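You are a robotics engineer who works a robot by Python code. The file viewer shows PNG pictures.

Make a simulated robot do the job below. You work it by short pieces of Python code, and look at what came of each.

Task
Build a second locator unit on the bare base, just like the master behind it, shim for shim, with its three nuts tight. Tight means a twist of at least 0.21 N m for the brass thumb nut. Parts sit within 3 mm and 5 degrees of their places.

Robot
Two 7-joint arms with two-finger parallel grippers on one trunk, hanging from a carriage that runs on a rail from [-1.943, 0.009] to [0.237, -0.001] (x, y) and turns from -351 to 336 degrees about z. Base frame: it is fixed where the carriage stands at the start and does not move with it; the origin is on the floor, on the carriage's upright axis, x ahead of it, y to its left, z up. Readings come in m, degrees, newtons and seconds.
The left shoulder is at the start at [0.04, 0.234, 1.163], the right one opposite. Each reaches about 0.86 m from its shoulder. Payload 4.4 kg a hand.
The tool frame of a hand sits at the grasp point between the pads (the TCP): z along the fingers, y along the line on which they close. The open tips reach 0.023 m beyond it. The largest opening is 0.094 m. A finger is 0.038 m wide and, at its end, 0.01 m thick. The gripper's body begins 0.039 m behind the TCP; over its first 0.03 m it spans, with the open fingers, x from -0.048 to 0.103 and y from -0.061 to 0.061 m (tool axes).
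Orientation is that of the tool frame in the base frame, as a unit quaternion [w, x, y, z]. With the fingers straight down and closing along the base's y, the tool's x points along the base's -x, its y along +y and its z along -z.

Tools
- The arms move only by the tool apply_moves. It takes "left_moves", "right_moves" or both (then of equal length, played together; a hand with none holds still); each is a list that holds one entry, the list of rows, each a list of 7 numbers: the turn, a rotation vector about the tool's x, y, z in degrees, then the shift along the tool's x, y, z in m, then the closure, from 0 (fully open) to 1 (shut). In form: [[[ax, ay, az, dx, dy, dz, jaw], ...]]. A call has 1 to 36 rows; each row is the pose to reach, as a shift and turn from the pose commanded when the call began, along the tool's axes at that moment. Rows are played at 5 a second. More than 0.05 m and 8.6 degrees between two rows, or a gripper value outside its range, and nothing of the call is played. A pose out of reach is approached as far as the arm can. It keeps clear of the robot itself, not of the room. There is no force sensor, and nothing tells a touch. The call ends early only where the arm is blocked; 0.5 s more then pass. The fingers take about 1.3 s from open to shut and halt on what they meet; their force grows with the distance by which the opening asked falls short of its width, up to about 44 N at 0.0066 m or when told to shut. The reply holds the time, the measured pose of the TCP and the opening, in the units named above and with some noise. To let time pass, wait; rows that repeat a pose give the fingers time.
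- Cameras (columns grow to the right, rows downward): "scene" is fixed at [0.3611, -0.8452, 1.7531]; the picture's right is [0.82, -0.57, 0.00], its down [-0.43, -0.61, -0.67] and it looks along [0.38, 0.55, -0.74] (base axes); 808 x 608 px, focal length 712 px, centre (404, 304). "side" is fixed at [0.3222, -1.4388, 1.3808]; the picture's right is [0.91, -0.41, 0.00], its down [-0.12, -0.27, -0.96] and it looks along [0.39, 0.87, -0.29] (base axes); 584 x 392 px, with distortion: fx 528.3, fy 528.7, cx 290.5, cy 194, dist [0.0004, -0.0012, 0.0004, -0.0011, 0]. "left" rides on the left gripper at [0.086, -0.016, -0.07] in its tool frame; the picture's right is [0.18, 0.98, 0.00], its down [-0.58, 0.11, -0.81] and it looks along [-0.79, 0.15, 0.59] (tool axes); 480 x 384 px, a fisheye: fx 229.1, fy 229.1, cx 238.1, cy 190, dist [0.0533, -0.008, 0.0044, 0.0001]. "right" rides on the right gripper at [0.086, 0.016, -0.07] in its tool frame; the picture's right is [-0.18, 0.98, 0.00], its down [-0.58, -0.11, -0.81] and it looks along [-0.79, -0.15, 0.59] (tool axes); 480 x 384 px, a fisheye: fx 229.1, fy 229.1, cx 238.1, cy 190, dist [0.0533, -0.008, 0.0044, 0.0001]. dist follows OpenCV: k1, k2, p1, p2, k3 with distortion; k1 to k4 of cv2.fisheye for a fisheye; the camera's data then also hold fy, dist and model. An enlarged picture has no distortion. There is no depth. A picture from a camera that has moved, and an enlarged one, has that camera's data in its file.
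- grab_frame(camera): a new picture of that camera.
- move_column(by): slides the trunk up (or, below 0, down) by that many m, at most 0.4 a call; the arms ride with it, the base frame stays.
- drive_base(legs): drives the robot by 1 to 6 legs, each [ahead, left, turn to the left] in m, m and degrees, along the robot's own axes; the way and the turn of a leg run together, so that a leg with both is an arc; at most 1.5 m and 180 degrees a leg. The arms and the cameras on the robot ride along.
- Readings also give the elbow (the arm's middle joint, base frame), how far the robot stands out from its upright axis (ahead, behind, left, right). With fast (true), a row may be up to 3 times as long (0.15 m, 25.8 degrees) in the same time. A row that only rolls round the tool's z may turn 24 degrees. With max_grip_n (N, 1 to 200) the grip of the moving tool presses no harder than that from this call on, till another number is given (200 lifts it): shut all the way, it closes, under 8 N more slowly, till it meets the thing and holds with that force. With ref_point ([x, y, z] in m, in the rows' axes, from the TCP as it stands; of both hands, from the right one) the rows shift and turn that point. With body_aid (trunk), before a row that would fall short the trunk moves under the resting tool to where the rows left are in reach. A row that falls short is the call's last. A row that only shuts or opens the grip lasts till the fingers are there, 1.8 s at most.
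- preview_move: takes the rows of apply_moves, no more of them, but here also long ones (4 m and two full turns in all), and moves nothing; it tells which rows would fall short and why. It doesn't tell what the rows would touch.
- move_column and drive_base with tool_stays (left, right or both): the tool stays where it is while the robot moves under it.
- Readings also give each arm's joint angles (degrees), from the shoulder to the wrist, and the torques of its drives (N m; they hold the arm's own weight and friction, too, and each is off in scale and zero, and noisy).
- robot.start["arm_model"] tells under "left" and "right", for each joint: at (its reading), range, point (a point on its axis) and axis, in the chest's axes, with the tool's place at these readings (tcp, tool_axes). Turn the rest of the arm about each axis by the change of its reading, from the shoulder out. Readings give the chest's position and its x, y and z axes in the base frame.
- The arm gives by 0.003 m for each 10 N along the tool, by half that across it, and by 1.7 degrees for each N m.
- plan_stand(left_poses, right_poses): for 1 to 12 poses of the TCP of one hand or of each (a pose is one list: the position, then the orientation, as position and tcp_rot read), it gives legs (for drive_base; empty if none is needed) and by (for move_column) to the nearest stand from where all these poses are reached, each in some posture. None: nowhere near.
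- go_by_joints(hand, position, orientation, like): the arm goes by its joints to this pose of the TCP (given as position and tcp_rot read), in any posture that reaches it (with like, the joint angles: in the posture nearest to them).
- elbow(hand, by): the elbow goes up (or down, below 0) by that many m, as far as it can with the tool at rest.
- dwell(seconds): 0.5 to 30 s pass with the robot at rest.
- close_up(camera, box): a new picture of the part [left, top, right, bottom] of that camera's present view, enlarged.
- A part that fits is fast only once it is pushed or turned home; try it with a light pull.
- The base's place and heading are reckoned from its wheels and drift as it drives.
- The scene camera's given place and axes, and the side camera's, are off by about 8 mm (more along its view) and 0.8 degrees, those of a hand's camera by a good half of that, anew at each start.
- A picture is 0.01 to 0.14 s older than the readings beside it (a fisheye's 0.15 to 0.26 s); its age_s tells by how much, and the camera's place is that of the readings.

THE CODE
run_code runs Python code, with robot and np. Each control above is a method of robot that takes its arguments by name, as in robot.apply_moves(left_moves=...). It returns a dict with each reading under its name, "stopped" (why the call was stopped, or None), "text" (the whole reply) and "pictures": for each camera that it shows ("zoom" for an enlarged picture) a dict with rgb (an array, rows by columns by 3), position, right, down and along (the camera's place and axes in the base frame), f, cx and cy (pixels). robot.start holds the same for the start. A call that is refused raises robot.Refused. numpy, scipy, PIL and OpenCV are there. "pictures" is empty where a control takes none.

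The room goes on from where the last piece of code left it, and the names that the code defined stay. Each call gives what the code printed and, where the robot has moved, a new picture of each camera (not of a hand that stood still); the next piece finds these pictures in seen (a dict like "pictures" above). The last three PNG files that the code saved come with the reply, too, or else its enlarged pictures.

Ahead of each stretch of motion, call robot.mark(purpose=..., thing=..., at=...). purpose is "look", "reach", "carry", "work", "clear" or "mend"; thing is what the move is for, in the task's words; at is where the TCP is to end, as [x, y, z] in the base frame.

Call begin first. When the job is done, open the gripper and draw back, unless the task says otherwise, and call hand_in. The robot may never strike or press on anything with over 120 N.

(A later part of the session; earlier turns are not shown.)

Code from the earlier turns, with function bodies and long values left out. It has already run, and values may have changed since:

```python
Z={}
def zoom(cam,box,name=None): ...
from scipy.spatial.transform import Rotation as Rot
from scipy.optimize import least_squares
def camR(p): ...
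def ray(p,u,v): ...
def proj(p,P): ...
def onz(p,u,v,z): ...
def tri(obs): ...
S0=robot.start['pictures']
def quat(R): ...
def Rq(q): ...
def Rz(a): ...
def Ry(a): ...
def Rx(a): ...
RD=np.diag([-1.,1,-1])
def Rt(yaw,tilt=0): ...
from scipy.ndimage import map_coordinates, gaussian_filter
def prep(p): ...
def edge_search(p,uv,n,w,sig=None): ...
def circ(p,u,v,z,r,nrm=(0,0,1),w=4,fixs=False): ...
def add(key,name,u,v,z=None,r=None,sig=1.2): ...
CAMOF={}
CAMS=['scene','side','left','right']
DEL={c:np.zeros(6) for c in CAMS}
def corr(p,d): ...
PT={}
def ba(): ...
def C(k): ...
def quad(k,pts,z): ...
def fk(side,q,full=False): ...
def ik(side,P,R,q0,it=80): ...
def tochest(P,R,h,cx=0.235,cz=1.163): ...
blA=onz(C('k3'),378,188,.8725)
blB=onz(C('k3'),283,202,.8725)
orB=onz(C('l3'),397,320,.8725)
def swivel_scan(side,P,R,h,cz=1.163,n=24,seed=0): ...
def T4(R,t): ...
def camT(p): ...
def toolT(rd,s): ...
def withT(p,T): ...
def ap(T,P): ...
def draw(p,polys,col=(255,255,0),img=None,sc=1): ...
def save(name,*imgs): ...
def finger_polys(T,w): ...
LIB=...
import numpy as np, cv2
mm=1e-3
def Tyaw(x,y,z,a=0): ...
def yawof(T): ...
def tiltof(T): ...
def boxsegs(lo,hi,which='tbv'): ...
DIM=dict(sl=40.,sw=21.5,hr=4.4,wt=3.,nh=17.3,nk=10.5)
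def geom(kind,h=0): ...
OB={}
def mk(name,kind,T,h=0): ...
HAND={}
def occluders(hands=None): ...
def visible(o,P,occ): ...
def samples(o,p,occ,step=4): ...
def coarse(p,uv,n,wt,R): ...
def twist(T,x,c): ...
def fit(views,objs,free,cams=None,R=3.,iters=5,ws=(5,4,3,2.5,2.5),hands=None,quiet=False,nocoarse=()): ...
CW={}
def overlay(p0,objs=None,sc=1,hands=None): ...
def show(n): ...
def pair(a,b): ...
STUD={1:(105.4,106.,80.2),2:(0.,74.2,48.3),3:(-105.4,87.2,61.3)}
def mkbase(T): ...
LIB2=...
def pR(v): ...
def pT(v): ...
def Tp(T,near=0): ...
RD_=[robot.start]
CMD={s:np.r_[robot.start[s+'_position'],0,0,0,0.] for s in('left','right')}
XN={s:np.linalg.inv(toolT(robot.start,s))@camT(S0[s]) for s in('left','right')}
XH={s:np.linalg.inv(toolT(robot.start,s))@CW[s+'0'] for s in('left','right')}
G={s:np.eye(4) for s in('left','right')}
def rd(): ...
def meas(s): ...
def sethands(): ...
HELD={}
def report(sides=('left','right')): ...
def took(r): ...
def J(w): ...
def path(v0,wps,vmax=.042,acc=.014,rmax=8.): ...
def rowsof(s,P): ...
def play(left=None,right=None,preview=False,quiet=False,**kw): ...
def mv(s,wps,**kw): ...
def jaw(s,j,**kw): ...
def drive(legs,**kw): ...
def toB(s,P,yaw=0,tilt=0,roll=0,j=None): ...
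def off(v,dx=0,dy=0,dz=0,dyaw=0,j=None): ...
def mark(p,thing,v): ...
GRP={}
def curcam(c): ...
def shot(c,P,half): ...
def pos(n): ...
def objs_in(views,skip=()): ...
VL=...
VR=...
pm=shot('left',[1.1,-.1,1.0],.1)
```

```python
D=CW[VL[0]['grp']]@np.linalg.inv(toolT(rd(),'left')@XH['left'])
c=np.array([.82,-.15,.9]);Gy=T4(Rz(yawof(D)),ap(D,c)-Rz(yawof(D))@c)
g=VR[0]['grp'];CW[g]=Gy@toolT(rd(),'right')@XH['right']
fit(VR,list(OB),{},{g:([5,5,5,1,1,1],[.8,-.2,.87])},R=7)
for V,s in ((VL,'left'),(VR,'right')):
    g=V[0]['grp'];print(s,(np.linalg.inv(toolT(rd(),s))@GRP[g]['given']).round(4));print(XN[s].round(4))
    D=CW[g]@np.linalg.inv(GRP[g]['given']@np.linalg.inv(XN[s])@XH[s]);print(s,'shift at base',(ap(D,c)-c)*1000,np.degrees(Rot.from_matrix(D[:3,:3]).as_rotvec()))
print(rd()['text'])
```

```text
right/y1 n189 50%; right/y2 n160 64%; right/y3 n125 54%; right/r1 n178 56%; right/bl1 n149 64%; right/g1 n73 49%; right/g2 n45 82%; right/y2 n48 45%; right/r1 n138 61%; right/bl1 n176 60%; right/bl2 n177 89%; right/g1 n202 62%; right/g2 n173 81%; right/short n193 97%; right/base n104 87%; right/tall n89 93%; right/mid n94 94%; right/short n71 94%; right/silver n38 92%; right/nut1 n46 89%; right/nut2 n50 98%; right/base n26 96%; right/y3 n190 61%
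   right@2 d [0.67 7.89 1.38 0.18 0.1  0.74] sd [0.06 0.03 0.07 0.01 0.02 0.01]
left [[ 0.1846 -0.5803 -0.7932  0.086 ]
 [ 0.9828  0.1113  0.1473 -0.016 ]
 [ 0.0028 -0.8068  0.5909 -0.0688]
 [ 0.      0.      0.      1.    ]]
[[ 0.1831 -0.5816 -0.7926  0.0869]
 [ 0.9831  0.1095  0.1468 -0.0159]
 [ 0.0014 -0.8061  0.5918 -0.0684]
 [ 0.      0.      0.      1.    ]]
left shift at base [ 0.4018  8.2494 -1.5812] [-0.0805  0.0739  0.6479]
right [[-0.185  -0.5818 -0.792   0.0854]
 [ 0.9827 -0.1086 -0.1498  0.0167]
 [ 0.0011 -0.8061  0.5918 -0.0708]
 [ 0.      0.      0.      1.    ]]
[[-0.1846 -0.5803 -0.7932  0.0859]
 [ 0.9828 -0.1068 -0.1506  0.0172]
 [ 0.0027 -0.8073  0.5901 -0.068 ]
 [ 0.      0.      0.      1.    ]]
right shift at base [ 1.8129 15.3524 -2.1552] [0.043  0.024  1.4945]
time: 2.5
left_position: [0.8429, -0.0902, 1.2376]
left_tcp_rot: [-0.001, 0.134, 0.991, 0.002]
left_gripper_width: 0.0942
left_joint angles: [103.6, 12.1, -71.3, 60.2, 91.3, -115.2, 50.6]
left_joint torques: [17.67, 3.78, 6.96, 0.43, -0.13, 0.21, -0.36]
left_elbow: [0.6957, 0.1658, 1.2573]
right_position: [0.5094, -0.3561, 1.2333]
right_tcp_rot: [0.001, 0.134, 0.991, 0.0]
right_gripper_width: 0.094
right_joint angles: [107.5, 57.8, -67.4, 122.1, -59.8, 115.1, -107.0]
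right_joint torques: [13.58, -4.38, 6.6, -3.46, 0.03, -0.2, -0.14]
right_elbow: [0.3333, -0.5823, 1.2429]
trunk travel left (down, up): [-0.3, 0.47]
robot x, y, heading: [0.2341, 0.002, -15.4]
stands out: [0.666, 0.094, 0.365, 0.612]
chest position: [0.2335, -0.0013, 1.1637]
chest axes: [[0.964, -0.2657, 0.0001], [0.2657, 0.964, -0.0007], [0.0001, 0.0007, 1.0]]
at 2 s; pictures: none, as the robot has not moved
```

```python
print([p['age_s'] for p in VL+VR],{k:v['age_s'] for k,v in seen.items()})
def settle(t=.5):
    r=robot.dwell(seconds=t);took(r)
gl,gr=VL[0]['grp'],VR[0]['grp']
settle();print(rd()['text'])
VL=[shot('left',pos('silver'),.075),shot('left',pos('y3'),.07),shot('left',pos('y2'),.08),shot('left',pos('black'),.07)]
VR=[shot('right',[.79,-.46,.87],.11),shot('right',[.79,-.6,.87],.1),shot('right',pos('short')+[.04,0,0],.09),shot('right',pos('tall'),.08)]
print([p['age_s'] for p in VL+VR])
for V,s in((VL,'left'),(VR,'right')):
    g=V[0]['grp'];fit(V,list(OB),{},{g:([5,5,5,1,1,1],[.8,-.2,.87])},R=18)
    D=CW[g]@np.linalg.inv(toolT(rd(),s)@XH[s]);print(s,'shift at base',(ap(D,c)-c)*1000,np.degrees(Rot.from_matrix(D[:3,:3]).as_rotvec()))
    print(s,(np.linalg.inv(toolT(rd(),s))@GRP[g]['given']).round(4)[:3])
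save('o1',*[overlay(p) for p in VR[:2]])
```

```text
[0.157, 0.157, 0.157, 0.157, 0.157, 0.206, 0.206, 0.206, 0.206, 0.206] {'scene': 0.021, 'right': 0.206, 'left': 0.157, 'side': 0.014}
time: 3.0
left_position: [0.8427, -0.0891, 1.2367]
left_tcp_rot: [0.0, 0.134, 0.991, 0.001]
left_gripper_width: 0.0942
left_joint angles: [103.6, 12.2, -71.3, 60.3, 91.4, -115.2, 50.6]
left_joint torques: [17.46, 1.46, 6.18, 0.63, -0.19, 0.15, -0.34]
left_elbow: [0.6965, 0.1688, 1.2597]
right_position: [0.5098, -0.3553, 1.2333]
right_tcp_rot: [0.0, 0.134, 0.991, 0.0]
right_gripper_width: 0.094
right_joint angles: [107.5, 57.8, -67.4, 122.0, -59.8, 115.2, -107.0]
right_joint torques: [13.69, -3.58, 6.78, -3.52, -0.01, -0.17, -0.11]
right_elbow: [0.3327, -0.5845, 1.2412]
trunk travel left (down, up): [-0.3, 0.47]
robot x, y, heading: [0.2341, 0.0019, -15.4]
stands out: [0.665, 0.094, 0.366, 0.612]
chest position: [0.2345, -0.0013, 1.1636]
chest axes: [[0.9641, -0.2655, 0.0], [0.2655, 0.9641, -0.0001], [0.0, 0.0001, 1.0]]
[0.165, 0.165, 0.165, 0.165, 0.214, 0.214, 0.214, 0.214]
  left/silver n268 88%; left/nut1 n144 93%; left/y3 n184 67%; left/short n37 97%; left/y1 n95 91%; left/y2 n83 92%; left/r1 n102 91%; left/bl1 n77 88%; left/bl2 n87 83%; left/g1 n90 92%; left/g2 n77 85%; left/base n59 84%; left/black n131 92%; left/nut2 n133 93%
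   left@3 d [ 1.01 -0.5   0.59 -0.1   0.02 -0.01] sd [0.03 0.06 0.09 0.02 0.04 0.01]
left shift at base [ 1.029  -0.4509  0.4944] [-0.1047  0.0208 -0.0055]
left [[ 0.1842 -0.5821 -0.792   0.0854]
 [ 0.9829  0.11    0.1477 -0.0157]
 [ 0.0011 -0.8056  0.5924 -0.0701]]
  right/y1 n184 51%; right/y2 n157 74%; right/y3 n87 71%; right/r1 n176 57%; right/bl1 n144 62%; right/g1 n123 59%; right/g2 n95 84%; right/r1 n94 54%; right/bl1 n134 63%; right/bl2 n197 86%; right/g1 n202 56%; right/g2 n173 78%; right/short n193 98%; right/base n104 93%; right/tall n89 92%; right/mid n92 95%; right/short n71 92%; right/silver n42 95%; right/black n31 83%; right/nut1 n50 92%; right/nut2 n52 92%; right/base n29 89%
   right@3 d [-0.53  1.    0.98  0.19  0.02  0.04] sd [0.06 0.03 0.07 0.01 0.02 0.01]
right shift at base [-0.552   0.9071  1.1379] [0.1923 0.0204 0.0355]
right [[-0.1845 -0.5808 -0.7929  0.0853]
 [ 0.9828 -0.1085 -0.1492  0.0168]
 [ 0.0006 -0.8068  0.5909 -0.0692]]
at 3 s; pictures: scene, side, o1.png
```

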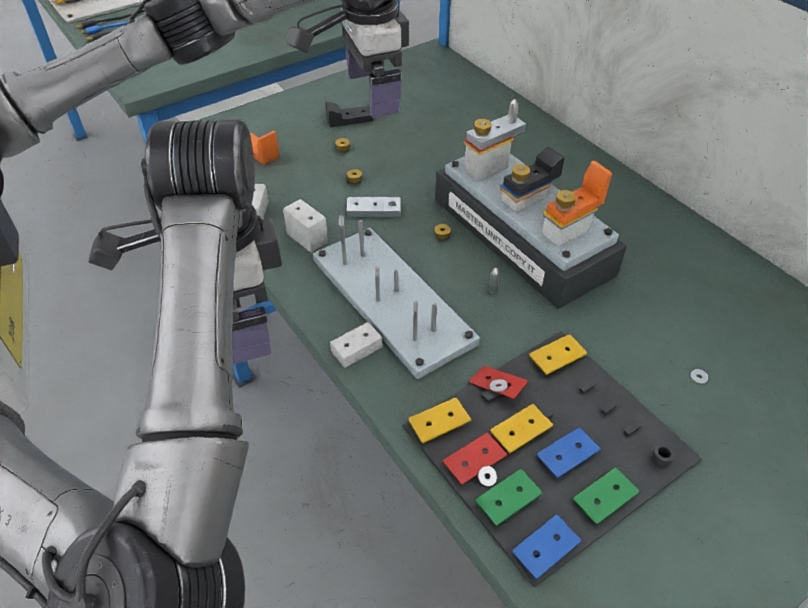

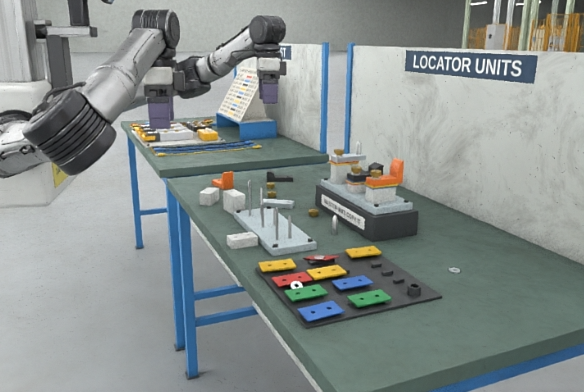

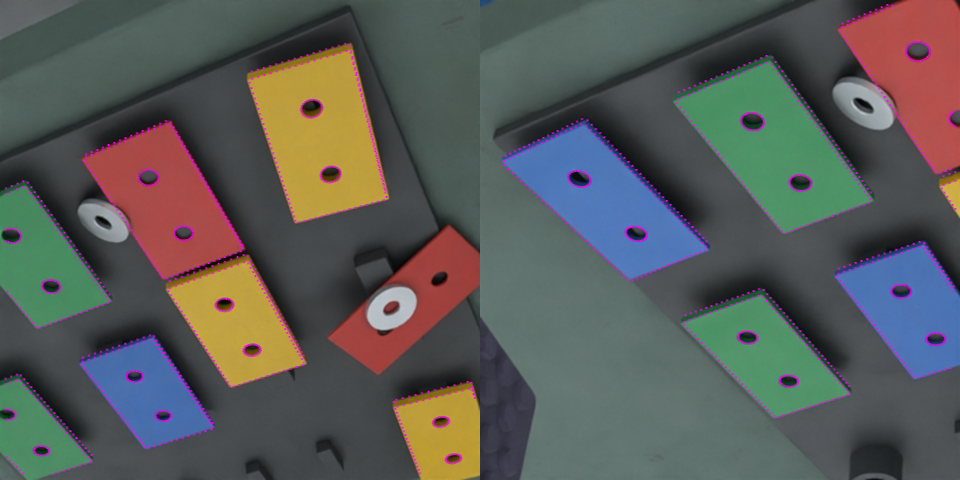

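```python
LIB3=r'''
STAND=[1];CAL=[]
XN={'left':T4(camR(dict(right=[.184,.9829,0],down=[-.5812,.1088,-.8064],along=[-.7926,.1484,.5914])),[.086,-.016,-.0692]),
    'right':T4(camR(dict(right=[-.184,.9829,0],down=[-.5812,-.1088,-.8064],along=[-.7926,-.1484,.5914])),[.0856,.0165,-.0692])}
def err6(A,B,c):
    D=A@np.linalg.inv(B);return np.r_[ap(D,c)-c,Rot.from_matrix(D[:3,:3]).as_rotvec()]
def toolest(e):
    T2=e['given']@np.linalg.inv(XN[e['side']]);return twist(e['T'],.5*err6(T2,e['T'],e['T'][:3,3]),e['T'][:3,3])
def addcal(g,w=1.):
    e=dict(GRP[g]);e.update(g=g,C=CW[g].copy(),stand=STAND[0],w=w);CAL[:]=[a for a in CAL if a['g']!=g]+[e]
GS={};YCON=[]
def calib(verbose=True):
    st=sorted({e['stand'] for e in CAL});c0=np.array([.8,-.15,.9]);Ts=[toolest(e) for e in CAL]
    def un(x):
        X={s:XN[s]@T4(Rot.from_rotvec(x[6*i+3:6*i+6]).as_matrix(),x[6*i:6*i+3]) for i,s in enumerate(('left','right'))}
        return X,{k:twist(np.eye(4),np.r_[x[15+3*i:17+3*i],x[12:15],x[17+3*i]],c0) for i,k in enumerate(st)}
    def f(x):
        X,Gs=un(x);r=[x[:12]/np.tile([.004]*3+[.007]*3,2),x[12:15]/[.005,.004,.004]]
        for e,T in zip(CAL,Ts): r.append(e['w']*err6(e['C'],Gs[e['stand']]@T@X[e['side']],T[:3,3])/np.r_[[.0004]*3,[.0016]*3])
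        for i in range(1,len(st)): r.append((x[15+3*i:18+3*i]-x[12+3*i:15+3*i])/[.003,.003,.005])
        for s,Tc in YCON:
            T=X[s]@Tc;r.append([T[1,3]/.0002,T[1,0]/.003,T[1,2]/.004])
        for s,Pc,Pt,sg in PCON: r.append((ap(X[s],Pc)-Pt)/sg)
        return np.concatenate(r)
    s=least_squares(f,np.zeros(15+3*len(st)),x_scale=.001,loss='soft_l1',f_scale=2);X,Gs=un(s.x);XH.update(X);GS.update(Gs)
    for k in G: G[k]=Gs.get(STAND[0],Gs[st[-1]])
    if verbose:
        U=np.r_[[1e3]*3,[180/np.pi]*3]
        print(' XH',{k:(XH[k][:3,3]*1000).round(2) for k in XH},'G',(err6(G['left'],np.eye(4),c0)*U).round(2))
        for e,T in list(zip(CAL,Ts))[-3:]: print('  res',e['g'],(err6(e['C'],Gs[e['stand']]@T@X[e['side']],T[:3,3])*U).round(2))
    sethands()
PCON=[]
def reg(V,objs=None,R=4,sig=(3,.5),add=True,skip=(),w=1.):
    g=V[0]['grp'];s=GRP[g]['side'];held=[h[0] for h in HELD.values()]
    fit(V,[n for n in (objs or OB) if n not in held and n not in skip],{},{g:([sig[0]]*3+[sig[1]]*3,HAND[s][0][:3,3])},R=R)
    if add: addcal(g,w)
'''
open('lib3.py','w').write(LIB3);exec(LIB3)
for s in('left','right'):
    CAL.append(dict(side=s,T=toolT(robot.start,s),given=camT(S0[s]),C=CW[s+'0'].copy(),stand=0,w=.6,g=s+'0'))
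addcal(VL[0]['grp'],.6);addcal(VR[0]['grp'],.6);calib()
for s in CMD: CMD[s][:3]=rd()[s+'_position']
def gpose(s,n,d,gx=0,w=None,flip=0):
    T=OB[n]['T'];return toB(s,ap(T,[gx*mm,0,(23-d)*mm]),yawof(T)+flip,j=None if w is None else J(w))
gl=gpose('left','mid',9,w=62);gr=gpose('right','short',9,w=62)
PL=path(CMD['left'],[(off(gl,dz=150),.1),(off(gl,dz=35),)]);PR=path(CMD['right'],[(off(gr,dx=-30,dz=150),.1),(off(gr,dz=35),)])
play(left=PL,right=PR,preview=True)
```

```text
XH {'left': array([ 84.6 , -17.68, -70.94]), 'right': array([ 87.4 ,  18.26, -68.15])} G [-1.62  0.87  1.1   0.07 -0.03 -0.13]
  res right0 [ 0.14  0.19 -0.02 -0.04 -0.01 -0.04]
  res left@3 [ 0.24  0.12 -0.16 -0.09 -0.03  0.01]
  res right@3 [-0.22 -0.08 -0.01  0.08  0.    0.01]
14 rows: every row is in reach
at 3 s; pictures: scene, side
```

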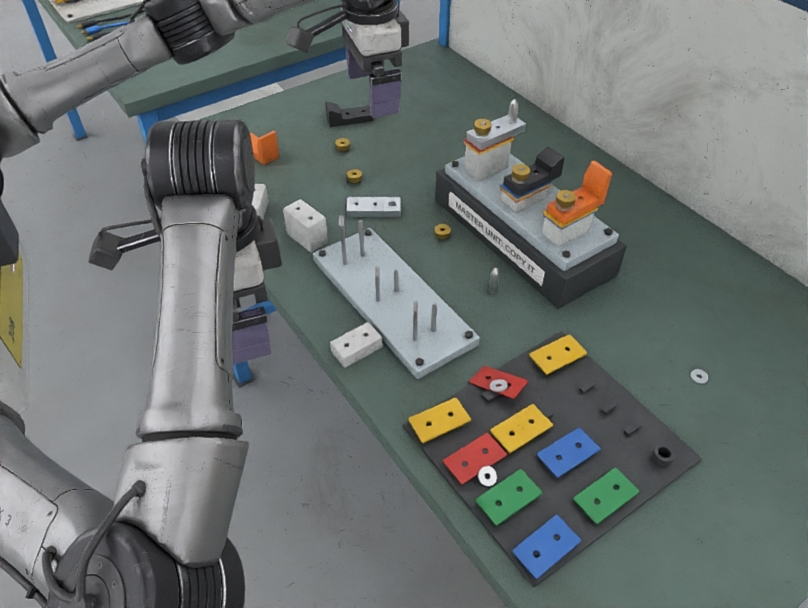

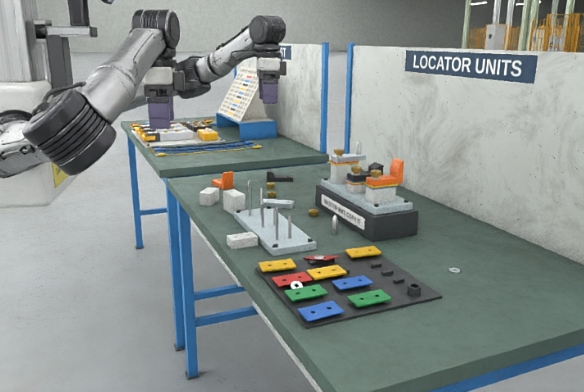

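```python
mark('reach','middle block and short block',gl)
play(left=PL,right=PR);print(rd()['chest position'],rd()['robot x, y, heading'])
```

```text
left t=6.4 at [0.7451 0.1878 0.9445] ang [52.  -0.3  0.3] err [-0.11  1.66  0.29 -0.4  -0.19  0.27] w=62.8 q=[ 88  65 -98 118  85 -82 121] el=[0.61 0.48 1.16]
 right t=6.4 at [ 0.7262 -0.2113  0.9295] ang [ 0.9  0.1 -0. ] err [ 1.13 -0.52  0.01  0.1   0.15  0.07] w=61.8 q=[  85   25  -95   95  -96   83 -126] el=[ 0.52 -0.46  1.13]
[0.2334, -0.0011, 1.1663] [0.2341, 0.002, -15.4]
at 6 s; pictures: scene, right, left, side
```

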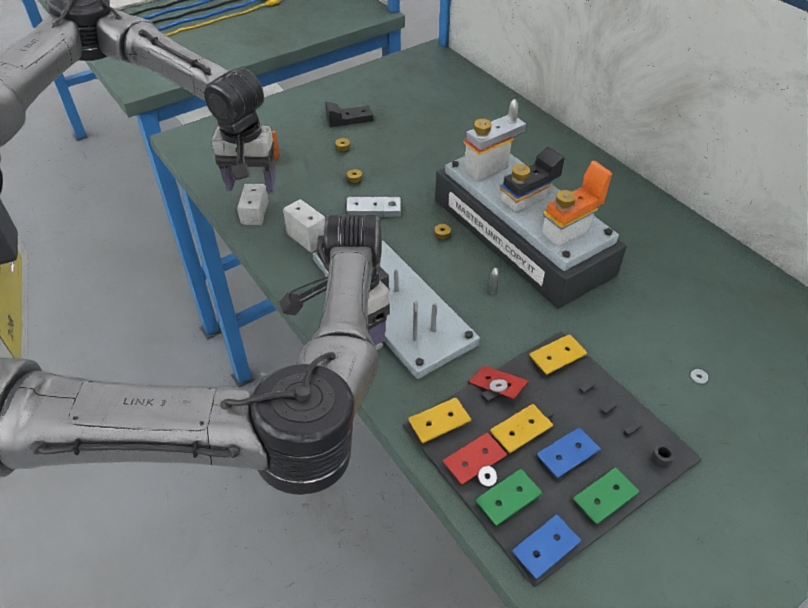

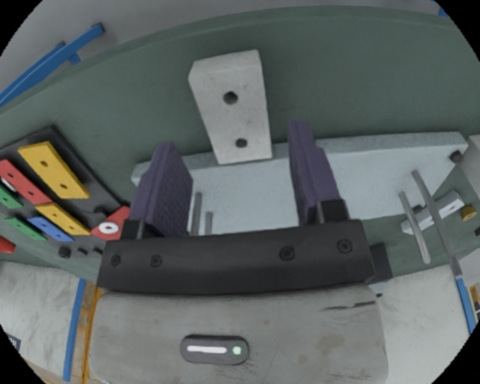

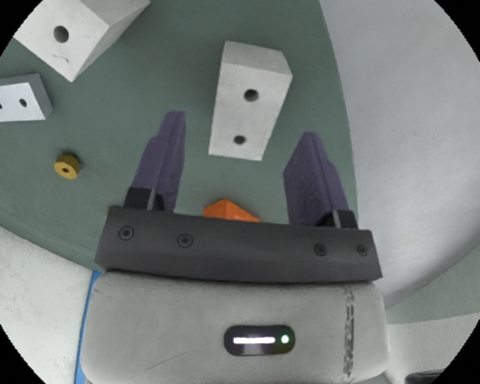

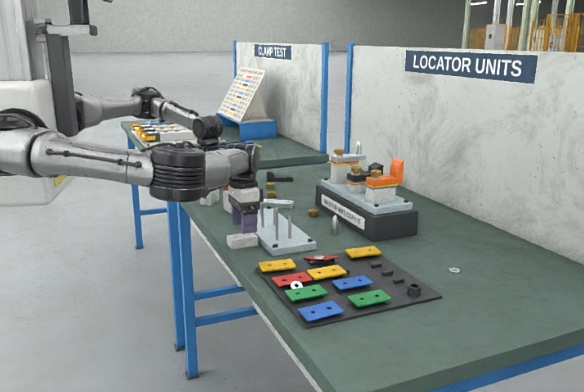

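```python
VL=[shot('left',pos('mid')-[0,0,.01],.055),shot('left',pos('tall'),.05),shot('left',pos('nut1'),.05)]
VR=[shot('right',pos('short')-[0,0,.005],.055),shot('right',[.82,-.05,.93],.06),shot('right',pos('y1'),.06)]
reg(VL,R=4);reg(VR,R=4);calib()
FS=[shot('side',ap(HAND['right'][0],[0,0,.023]),.02),shot('scene',ap(HAND['left'][0],[0,0,.023]),.02)]
save('o1',*[overlay(p) for p in VL]);save('o2',*[overlay(p) for p in VR])
def toolW(s): return CW[curcam(s)]@np.linalg.inv(XH[s])
save('o3',*[draw(withT(p,CW[p['grp']]),finger_polys(toolW(s),HAND[s][1])) for p,s in zip(FS,('right','left'))])
```

```text
left/mid n368 90%; left/tall n282 98%; left/mid n62 100%; left/silver n173 83%; left/nut1 n76 89%; left/silver n54 70%; left/nut1 n182 72%
   left@4 d [ 0.99 -4.94 -0.42  0.03 -0.12  0.08] sd [0.03 0.05 0.06 0.03 0.02 0.01]
  right/short n294 94%; right/tall n73 73%; right/silver n111 83%; right/black n46 80%; right/nut1 n99 77%; right/nut2 n36 83%; right/base n117 52%; right/y1 n208 64%; right/y2 n144 81%; right/r1 n178 76%; right/bl1 n128 48%; right/g1 n91 91%; right/g2 n128 98%
   right@4 d [ 0.25 -0.79 -0.21  0.03 -0.07  0.09] sd [0.03 0.03 0.05 0.01 0.02 0.01]
 XH {'left': array([ 88.7 , -16.16, -70.67]), 'right': array([ 90.33,  19.14, -68.44])} G [ 1.94 -1.83  1.12  0.07 -0.07 -0.29]
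  res right@3 [-0.48 -0.05 -0.06  0.07  0.02  0.  ]
  res left@4 [-0.02 -0.08 -0.2   0.02 -0.03 -0.  ]
  res right@4 [ 0.09  0.05  0.    0.01 -0.01  0.01]
at 6 s; pictures: o1.png, o2.png, o3.png
```

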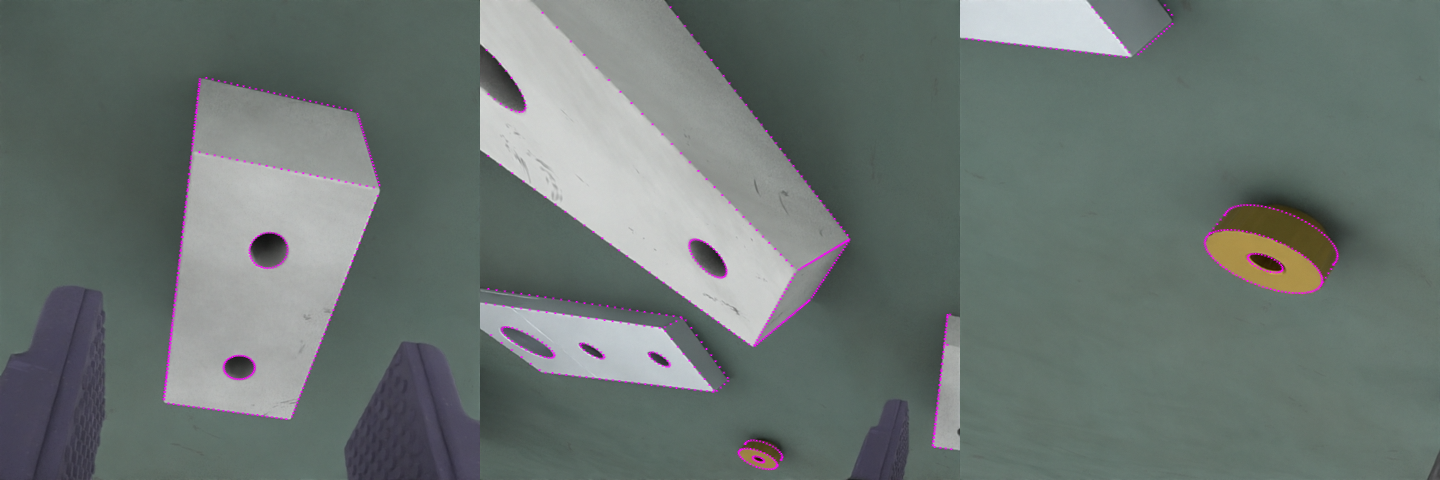

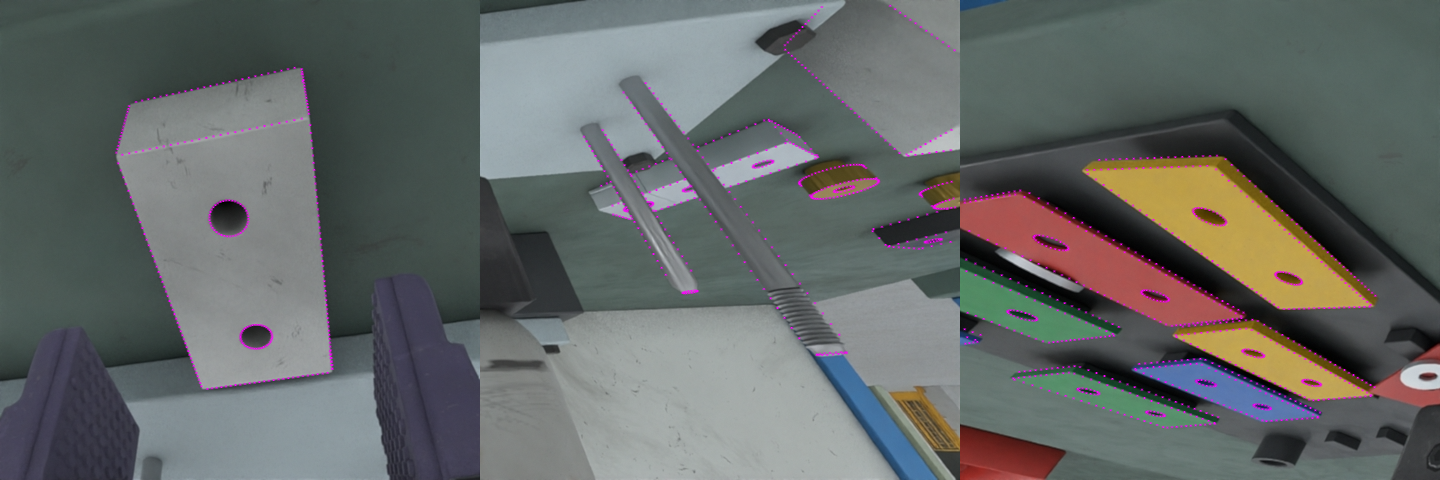

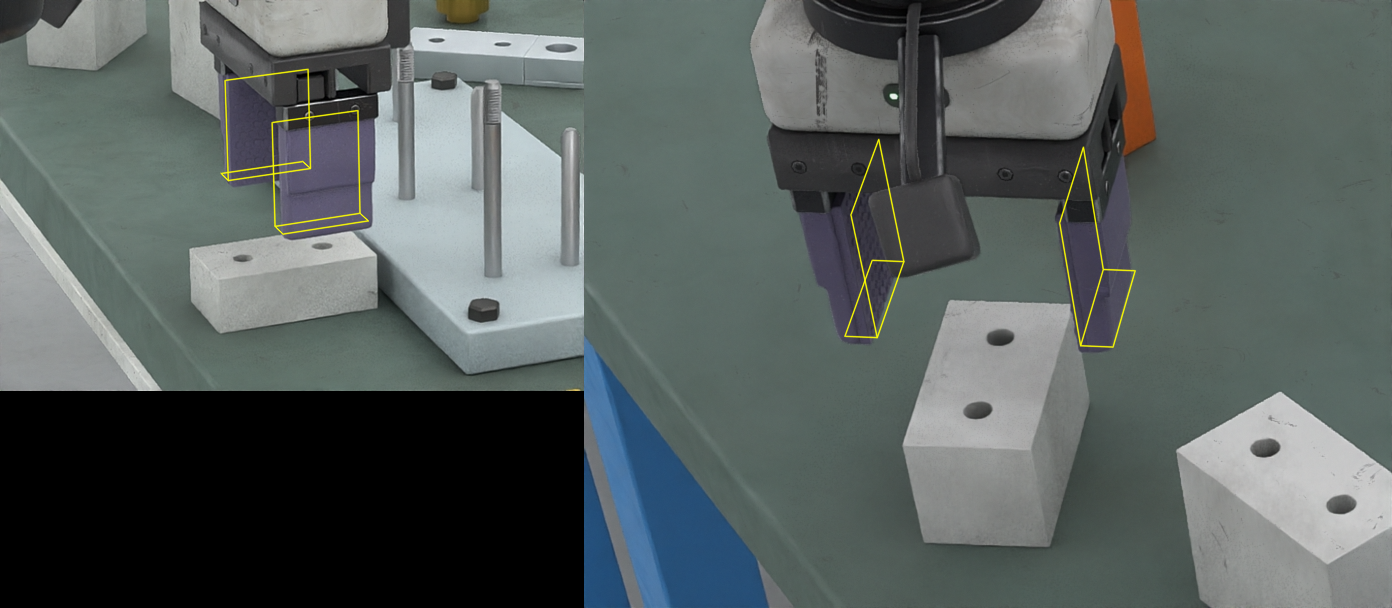

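```python
g4l,g4r=VL[0]['grp'],VR[0]['grp']
settle();report()
VL=[shot('left',pos('mid')-[0,0,.01],.055),shot('left',pos('tall'),.05)]
VR=[shot('right',pos('short')-[0,0,.005],.055),shot('right',pos('y1'),.06)]
reg(VL,R=3);reg(VR,R=3);U=np.r_[[1e3]*3,[180/np.pi]*3]
print('moved since',err6(CW[VL[0]['grp']],CW[g4l],HAND['left'][0][:3,3])*U,err6(CW[VR[0]['grp']],CW[g4r],HAND['right'][0][:3,3])*U)
FL=[shot('left',ap(toolW('left'),[0,s*.034,.015]),.025) for s in(-1,1)];FR=[shot('right',ap(toolW('right'),[0,s*.034,.015]),.025) for s in(-1,1)]
FS=[shot('side',ap(HAND['right'][0],[0,0,.01]),.02),shot('scene',ap(HAND['right'][0],[0,0,.01]),.02)]
def dfing(p,s,sc=1): return draw(withT(p,CW[p['grp']]),finger_polys(toolW(s),HAND[s][1]),sc=sc)
save('o1',*[dfing(p,'left') for p in FL]);save('o2',*[dfing(p,'right') for p in FR]);save('o3',FS[0]['rgb'],dfing(FS[1],'right'))
```

```text
left t=6.9 at [0.745  0.1877 0.9448] ang [52.  -0.3  0.3] err [-0.21  1.56  0.59 -0.4  -0.19  0.27] w=62.8 q=[ 88  65 -98 118  85 -82 121] el=[0.61 0.48 1.16]
 right t=6.9 at [ 0.7262 -0.2115  0.9296] ang [ 0.9  0.1 -0. ] err [ 1.13 -0.72  0.11  0.1   0.15  0.07] w=61.8 q=[  85   25  -95   95  -96   83 -126] el=[ 0.52 -0.46  1.13]
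  left/mid n379 92%; left/tall n282 99%; left/mid n64 100%; left/silver n172 92%; left/nut1 n76 93%
   left@5 d [ 0.36 -0.13 -0.07  0.06 -0.01  0.11] sd [0.04 0.05 0.06 0.04 0.03 0.02]
  right/short n292 89%; right/y1 n208 68%; right/y2 n144 84%; right/r1 n172 74%; right/bl1 n128 50%; right/g1 n91 79%; right/g2 n128 98%
   right@5 d [-0.59  0.9  -0.03  0.13 -0.11  0.1 ] sd [0.08 0.03 0.1  0.02 0.04 0.02]
moved since [-0.1752 -0.0232  0.3981  0.0219  0.0396  0.0304] [-0.3884  0.0861  0.4892  0.1009 -0.0689  0.0274]
at 7 s; pictures: scene, side, o1.png, o2.png, o3.png
```

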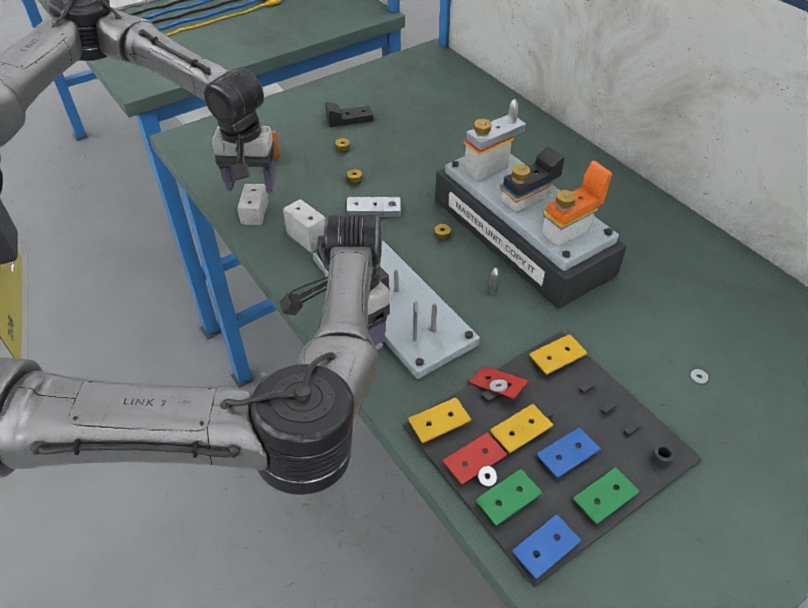

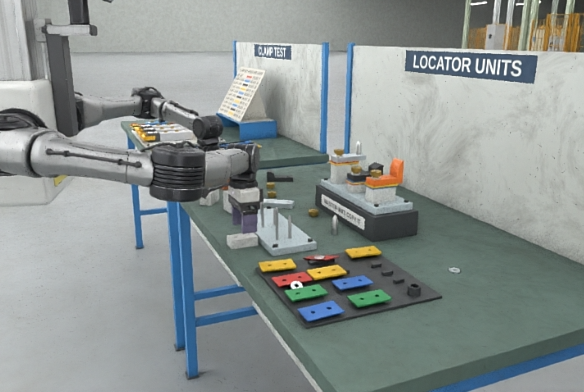

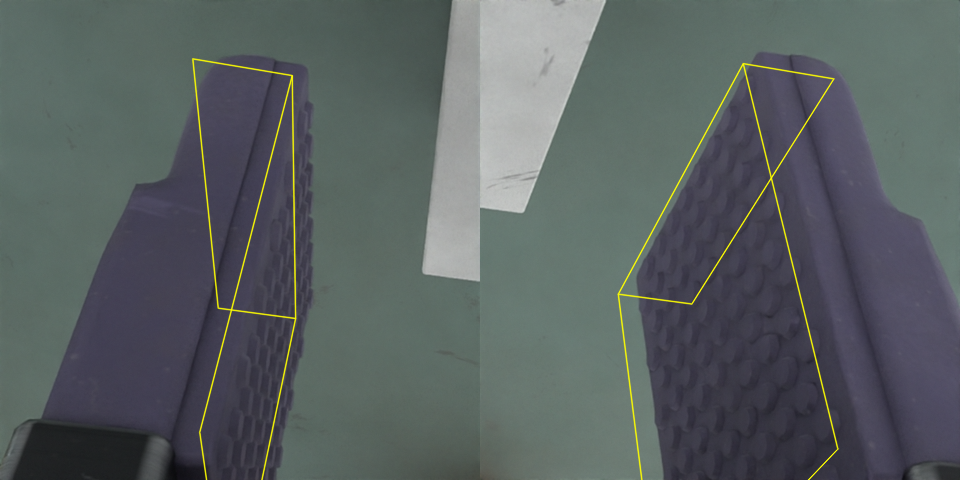

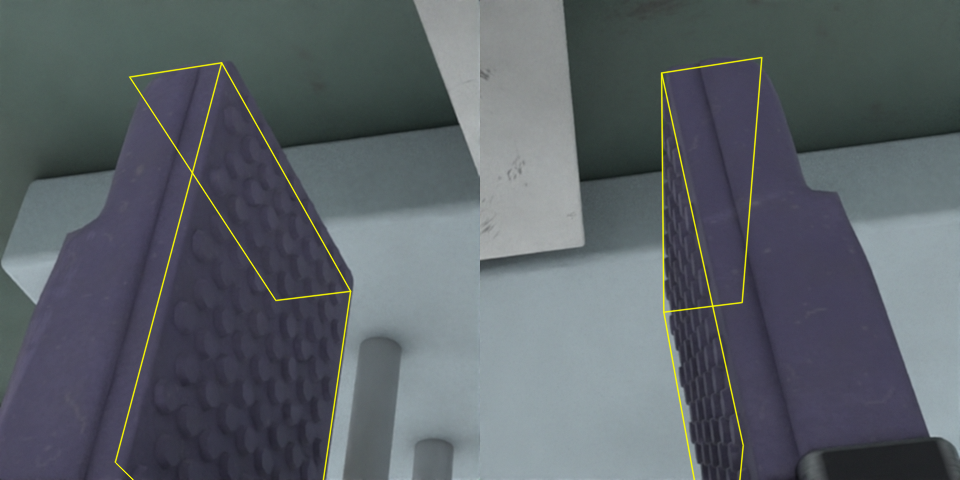

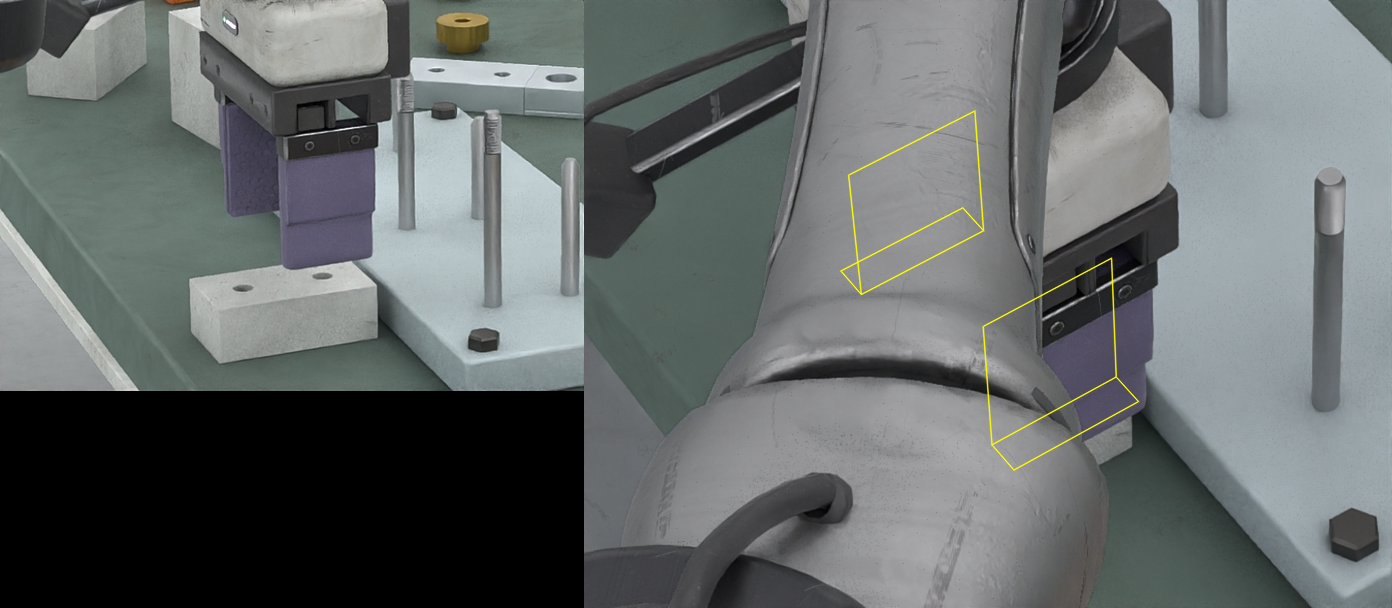

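```python
def zz(c,box):
    q=robot.close_up(camera=c,box=box)['pictures']['zoom'];q['cam']=c;q['grp']=curcam(c);return q
SL=[zz('left',[105,190,205,290]),zz('left',[290,200,390,300])];SR=[zz('right',[90,210,190,310]),zz('right',[265,200,365,300])]
save('o1',*[p['rgb'] for p in SL]);save('o2',*[p['rgb'] for p in SR])
save('o3',cv2.resize(FS[0]['rgb'][70:290,200:400],None,fx=3,fy=3,interpolation=cv2.INTER_CUBIC),cv2.resize(FS[1]['rgb'][230:450,420:620],None,fx=3,fy=3,interpolation=cv2.INTER_CUBIC))
```

```text
at 7 s; pictures: o1.png, o2.png, o3.png
```

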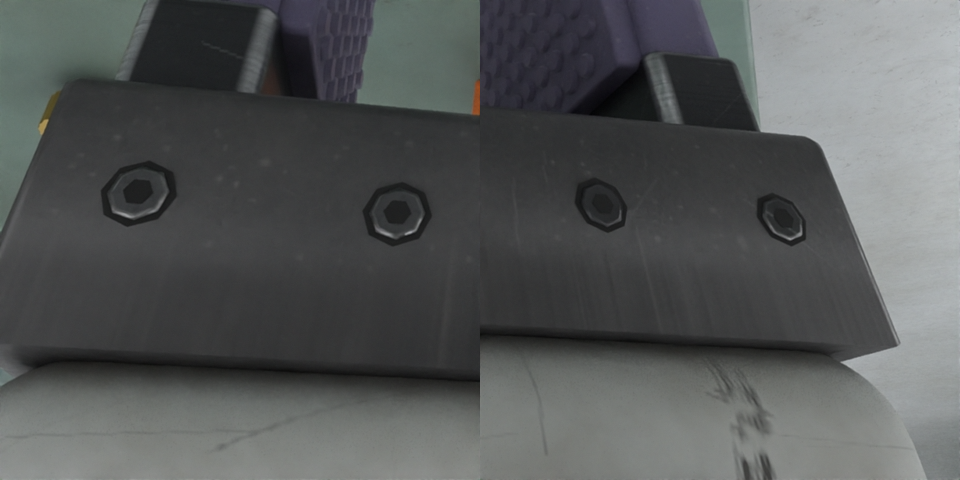

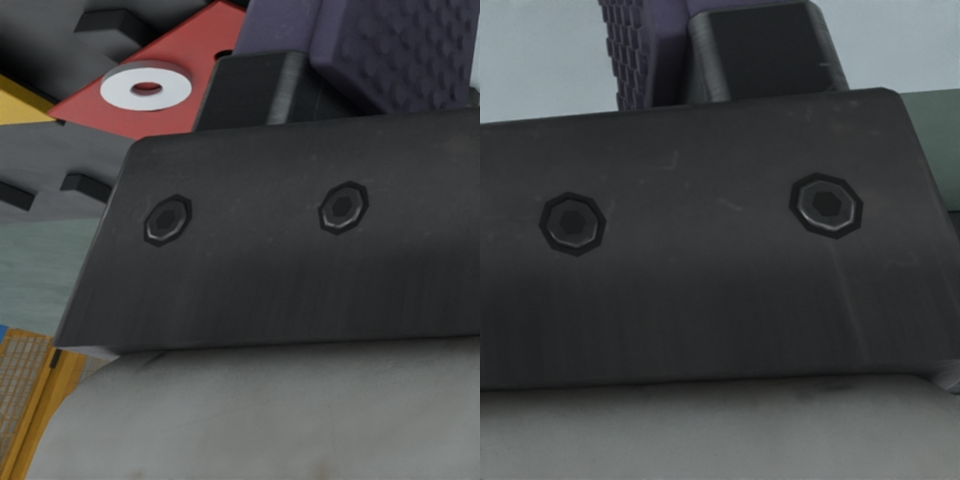

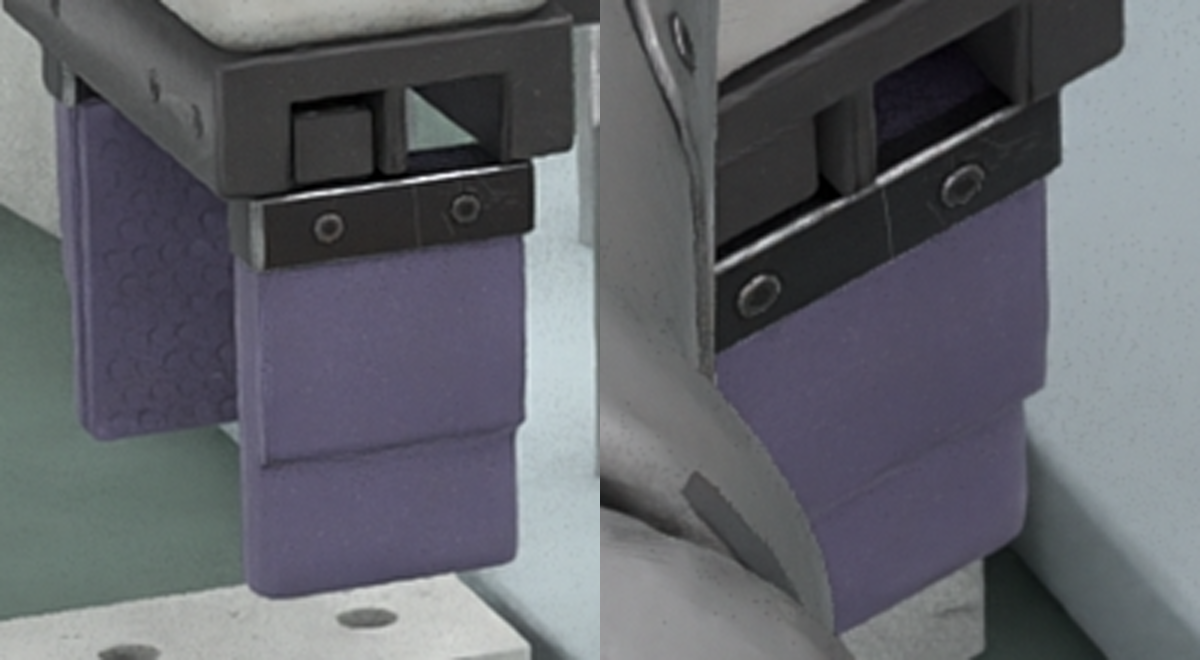

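```python
addcal(VL[0]['grp']);addcal(VR[0]['grp']);CAL[:]=[e for e in CAL if e['g'] not in(g4l,g4r)];calib()
def u3(u,v,x0,y0): return (x0+(u+.5)/3-.5,y0+(v+.5)/3-.5)
HO=[]
for p,u,v,k,s in [(SL[0],139,193,'b2',-1),(SL[0],397,214,'b1',-1),(SL[1],121,205,'b1',1),(SL[1],301,219,'b2',1)]: HO.append(('left',p,u,v,k,s,0,1))
for p,u,v,k,s in [(SR[0],168,220,'b2',-1),(SR[0],343,207,'b1',-1),(SR[1],93,223,'b1',1),(SR[1],346,205,'b2',1)]: HO.append(('right',p,u,v,k,s,0,1))
for sd,p,s,w,pts in [('left',FL[0],-1,62.8,[(308,65),(275,60),(312,303)]),('left',FL[1],1,62.8,[(277,52),(311,56),(157,279)]),('right',FR[0],-1,61.8,[(233,62),(200,66),(353,283)]),('right',FR[1],1,61.8,[(182,73),(220,68),None]),
   ('left',Z['fl1'],-1,94.2,[(324,89),(301,85),(348,255)]),('left',Z['fl2'],1,94.2,[(193,72),(214,74),(89,225)]),('right',Z['fr1'],-1,94.,[(272,62),(250,64),(376,208)]),('right',Z['fr2'],1,94.,[(136,86),(158,82),(115,235)])]:
    for k,q,sg in zip(('n','s','f'),pts,(2,1.5,4)):
        if q: HO.append((sd,p,*q,k,s,w,sg))
def hf(x):
    X={s:T4(XH[s][:3,:3]@Rot.from_rotvec(x[6*i+3:6*i+6]*1e-3).as_matrix(),x[6*i:6*i+3]*mm) for i,s in enumerate(('left','right'))}
    xb,y1,y2,zb,xn,zn,dl,ds,xs,ys,zs=x[12:];r=[x[3:6]/1.2,x[9:12]/1.2,[(xn-18.6)/.3,(zn-22.6)/.1,dl/.6]]
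    for sd,p,u,v,k,s,w,sg in HO:
        P=dict(b1=(xb,s*y1,zb),b2=(xb,s*y2,zb),n=(xn,s*(w/2+dl),zn),s=(xn,s*(w/2+ds),zn),f=(-xn,s*(w/2+dl),zn))[k]
        r.append((proj(withT(p,X[sd]),np.array(P)*mm)-[u,v])/sg)
    T=CW[VR[0]['grp']]@np.linalg.inv(X['right']);ps,pc=withT(FS[0],CW['side']),withT(FS[1],CW['scene'])
    for p,uv,sx in [(ps,u3(329,228,200,70),1),(ps,u3(466,208,200,70),-1),(pc,u3(159,296,420,230),1),(pc,u3(362,186,420,230),-1)]:
        r.append((proj(p,ap(T,np.array([sx*xs,-(30.9+ys),zs])*mm))-uv)/.5)
    a,b=proj(ps,ap(T,np.array([[10,30.9+dl,zn+.1],[-10,30.9+dl,zn+.1]])*mm));t=(b-a)/np.linalg.norm(b-a);q=np.array(u3(170,431,200,70))-a
    r.append([(t[0]*q[1]-t[1]*q[0])/.6])
    hf.X=X;return np.concatenate(r)
x0=np.r_[XH['left'][:3,3]*1e3,0,0,0,XH['right'][:3,3]*1e3,0,0,0,27,20,45,-45,18.6,22.6,0,3,10,14,-34]
s=least_squares(hf,x0,loss='soft_l1');r=hf(s.x);print(s.x.round(2));print(np.sqrt(np.diag(np.linalg.inv(s.jac.T@s.jac))).round(2));print(r.round(1))
XF=hf.X
```

```text
XH {'left': array([ 88.72, -16.32, -70.62]), 'right': array([ 90.95,  19.32, -68.62])} G [ 2.12 -1.53  1.19  0.09 -0.08 -0.21]
  res right@3 [-0.39 -0.06 -0.24  0.02  0.07 -0.02]
  res left@5 [-0.   -0.08 -0.17  0.03 -0.    0.01]
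  res right@5 [ 0.03  0.05  0.14  0.05 -0.04  0.02]
[ 89.5  -18.12 -74.54  -0.84  -0.62   1.32  92.91  19.19 -72.68   0.95  -0.33   0.91  25.97  21.84  39.75 -48.52  18.7   22.6    0.81   4.47  10.    15.32
 -32.77]
[0.19 0.16 0.3  1.39 1.23 1.02 0.16 0.15 0.3  1.46 1.14 1.03 0.35 0.12 0.21 0.25 0.14 0.1  0.13 0.13 0.08 0.25 0.27]
[-0.7 -0.5  1.1  0.8 -0.3  0.8  0.3  0.   1.3 -0.2 -0.4  0.3 -0.7  0.5  0.1  0.   0.5 -0.1 -0.6  0.7 -0.2  0.4  0.6 -0.3  0.5  0.2  0.5 -1.1  0.1 -0.8 -0.1
  0.8  0.   0.1  1.  -0.4 -0.5 -0.3 -0.5 -0.3  0.1  0.3 -0.8  0.9 -0.9 -0.9 -1.6  0.5 -0.2 -0.3 -0.3 -0.2 -0.3 -0.9  0.  -0.5  1.1 -0.4 -0.2  0.3 -0.9  0.3
 -0.3 -0.1  0.1 -1.7  0.6 -0.9  0.9 -0.6  2.2  0.2 -0.2 -0.2  0.2 -0.2 -0.1  0.2  0.1  1.3]
at 7 s; pictures: none, as the robot has not moved
```

```python
PCON[:]=[]
for s in('left','right'):
    Pt=np.array([0,0,.01]);PCON.append((s,ap(np.linalg.inv(XF[s]),Pt),Pt,np.array([.0003,.0002,.0002])))
calib()
def rel(s,Twant,Tnow=None,j=None):
    """commanded pose that takes the tool from where the camera finds it to Twant (W)"""
    Tnow=toolW(s) if Tnow is None else Tnow;Gi=np.linalg.inv(G[s])
    a=Tp(Gi@Tnow,CMD[s][3]);b=Tp(Gi@Twant,CMD[s][3]);v=CMD[s].copy();v[:6]+=b-a
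    if j is not None: v[6]=j
    return v
def gT(n,d,gx=0,flip=0):
    T=OB[n]['T'];return T4(Rz(yawof(T)+flip)@RD,ap(T,[gx*mm,0,(23-d)*mm]))
gl=rel('left',gT('mid',9));gr=rel('right',gT('short',9));print(gl-CMD['left'],gr-CMD['right'])
save('o1',dfing(FL[0],'left'),dfing(FR[0],'right'),dfing(FS[0],'right'))
```

```text
XH {'left': array([ 89.31, -17.53, -74.62]), 'right': array([ 92.8 ,  19.57, -72.61])} G [ 3.42 -0.23 -2.71  0.08 -0.1   0.15]
  res right@3 [-0.86  0.08 -0.26  0.02  0.08 -0.04]
  res left@5 [-0.24  0.4  -0.14  0.05 -0.   -0.01]
  res right@5 [ 0.37 -0.49  0.1   0.05 -0.04  0.  ]
[-0.0034 -0.0005 -0.0316  0.0549  0.076  -0.2318  0.    ] [-0.0065  0.0021 -0.0309 -0.4398 -0.2875 -0.1461  0.    ]
at 7 s; pictures: o1.png
```

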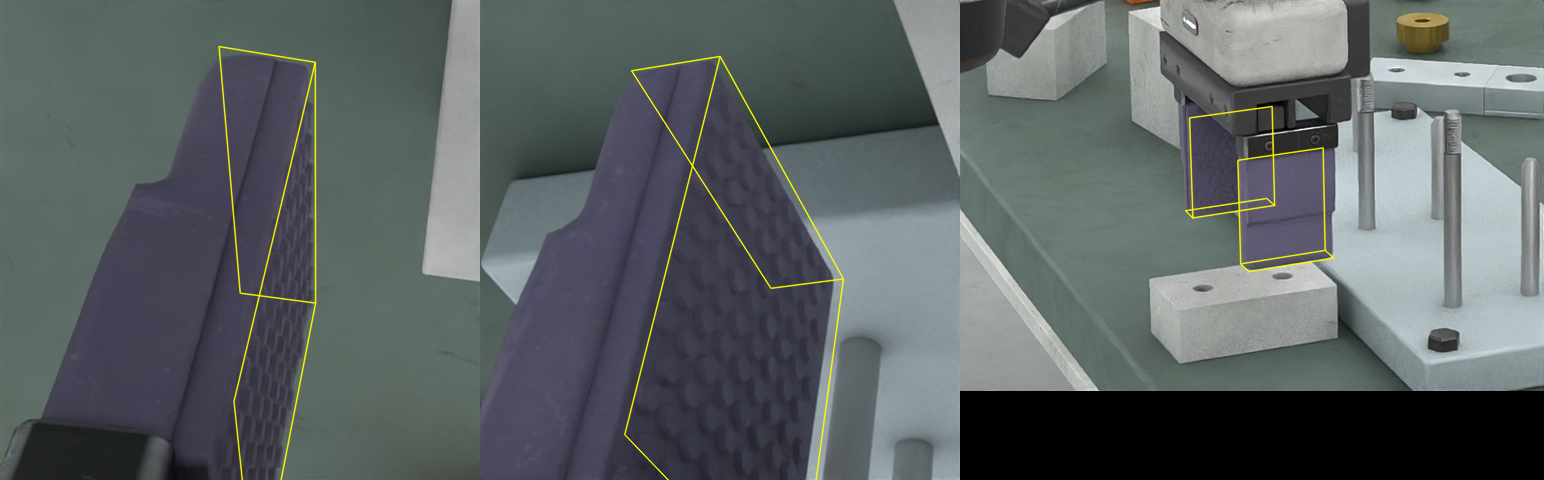

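```python
mark('reach','middle block and short block',gl)
play(left=path(CMD['left'],[(gl,0,.015)]),right=path(CMD['right'],[(gr,0,.015)]))
play(left=[off(CMD['left'],j=1)],right=[off(CMD['right'],j=1)],max_grip_n=30)
def hold(s,n):
    HELD[s]=(n,np.linalg.inv(HAND[s][0])@OB[n]['T'])
hold('left','mid');hold('right','short')
def inhand(s,V=None,sig=(2,1,1.5,1.5,1.5,1.5),R=3,half=None,quiet=False):
    """held part against its own hand camera"""
    n=HELD[s][0];g=curcam(s);OB[n]['T']=toolW(s)@HELD[s][1];HAND[s]=(toolW(s),HAND[s][1])
    V=V or [shot(s,pos(n)+OB[n]['T'][:3,0]*-.008,half or (.05 if OB[n]['kind'] not in('washer','nut','pin') else .022))]
    fit(V,[n],{n:sig},R=R,quiet=quiet);HELD[s]=(n,np.linalg.inv(toolW(s))@OB[n]['T']);T=T4(RD,[0,0,0])@HELD[s][1]
    print('  in hand (x ahead, y left, z up from TCP)',(T[:3,3]*1000).round(2),'yaw %.2f'%yawof(T),'lean',tiltof(T).round(2));return V
A=inhand('left');B=inhand('right');save('o1',overlay(A[0]),overlay(B[0]))
```

```text
left t=8.0 at [0.743  0.1865 0.9142] ang [52.5 -0.2 -0.3] err [ 1.23  0.86  1.59  0.05 -0.16 -0.06] w=62.8 q=[  89   64 -104  118   82  -77  122] el=[0.61 0.47 1.15]
 right t=8.0 at [ 0.7192 -0.2087  0.8989] ang [ 0.6 -0.  -0.5] err [ 0.67 -0.07  0.29  0.2   0.32 -0.24] w=61.8 q=[  83   25  -97   95  -97   81 -125] el=[ 0.52 -0.46  1.12]
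 left t=9.9 at [0.7429 0.1866 0.9142] ang [52.3 -0.2 -0.2] err [ 1.13  0.96  1.59 -0.1  -0.21  0.09] w=39.6 q=[  89   64 -104  118   83  -77  122] el=[0.61 0.47 1.15]
 right t=9.9 at [ 0.7189 -0.2086  0.8988] ang [ 0.5 -0.3 -0.1] err [ 0.37  0.03  0.19  0.08 -0.02  0.1 ] w=39.6 q=[  83   25  -97   95  -97   81 -125] el=[ 0.51 -0.45  1.12]
  left/mid n253 98%
   mid d [ 0.92 -1.24  0.91  0.19 -0.32  0.1 ] sd [0.04 0.07 0.1  0.12 0.13 0.1 ]
  in hand (x ahead, y left, z up from TCP) [ -0.32  -0.03 -14.26] yaw -0.14 lean [-0.43 -0.05]
  right/short n249 87%
   short d [-0.18  0.68  0.18  0.22  0.2  -0.25] sd [0.08 0.05 0.11 0.19 0.11 0.1 ]
  in hand (x ahead, y left, z up from TCP) [  0.71  -0.   -14.21] yaw -0.18 lean [-0.05 -0.26]
at 10 s; pictures: scene, right, left, side, o1.png
```

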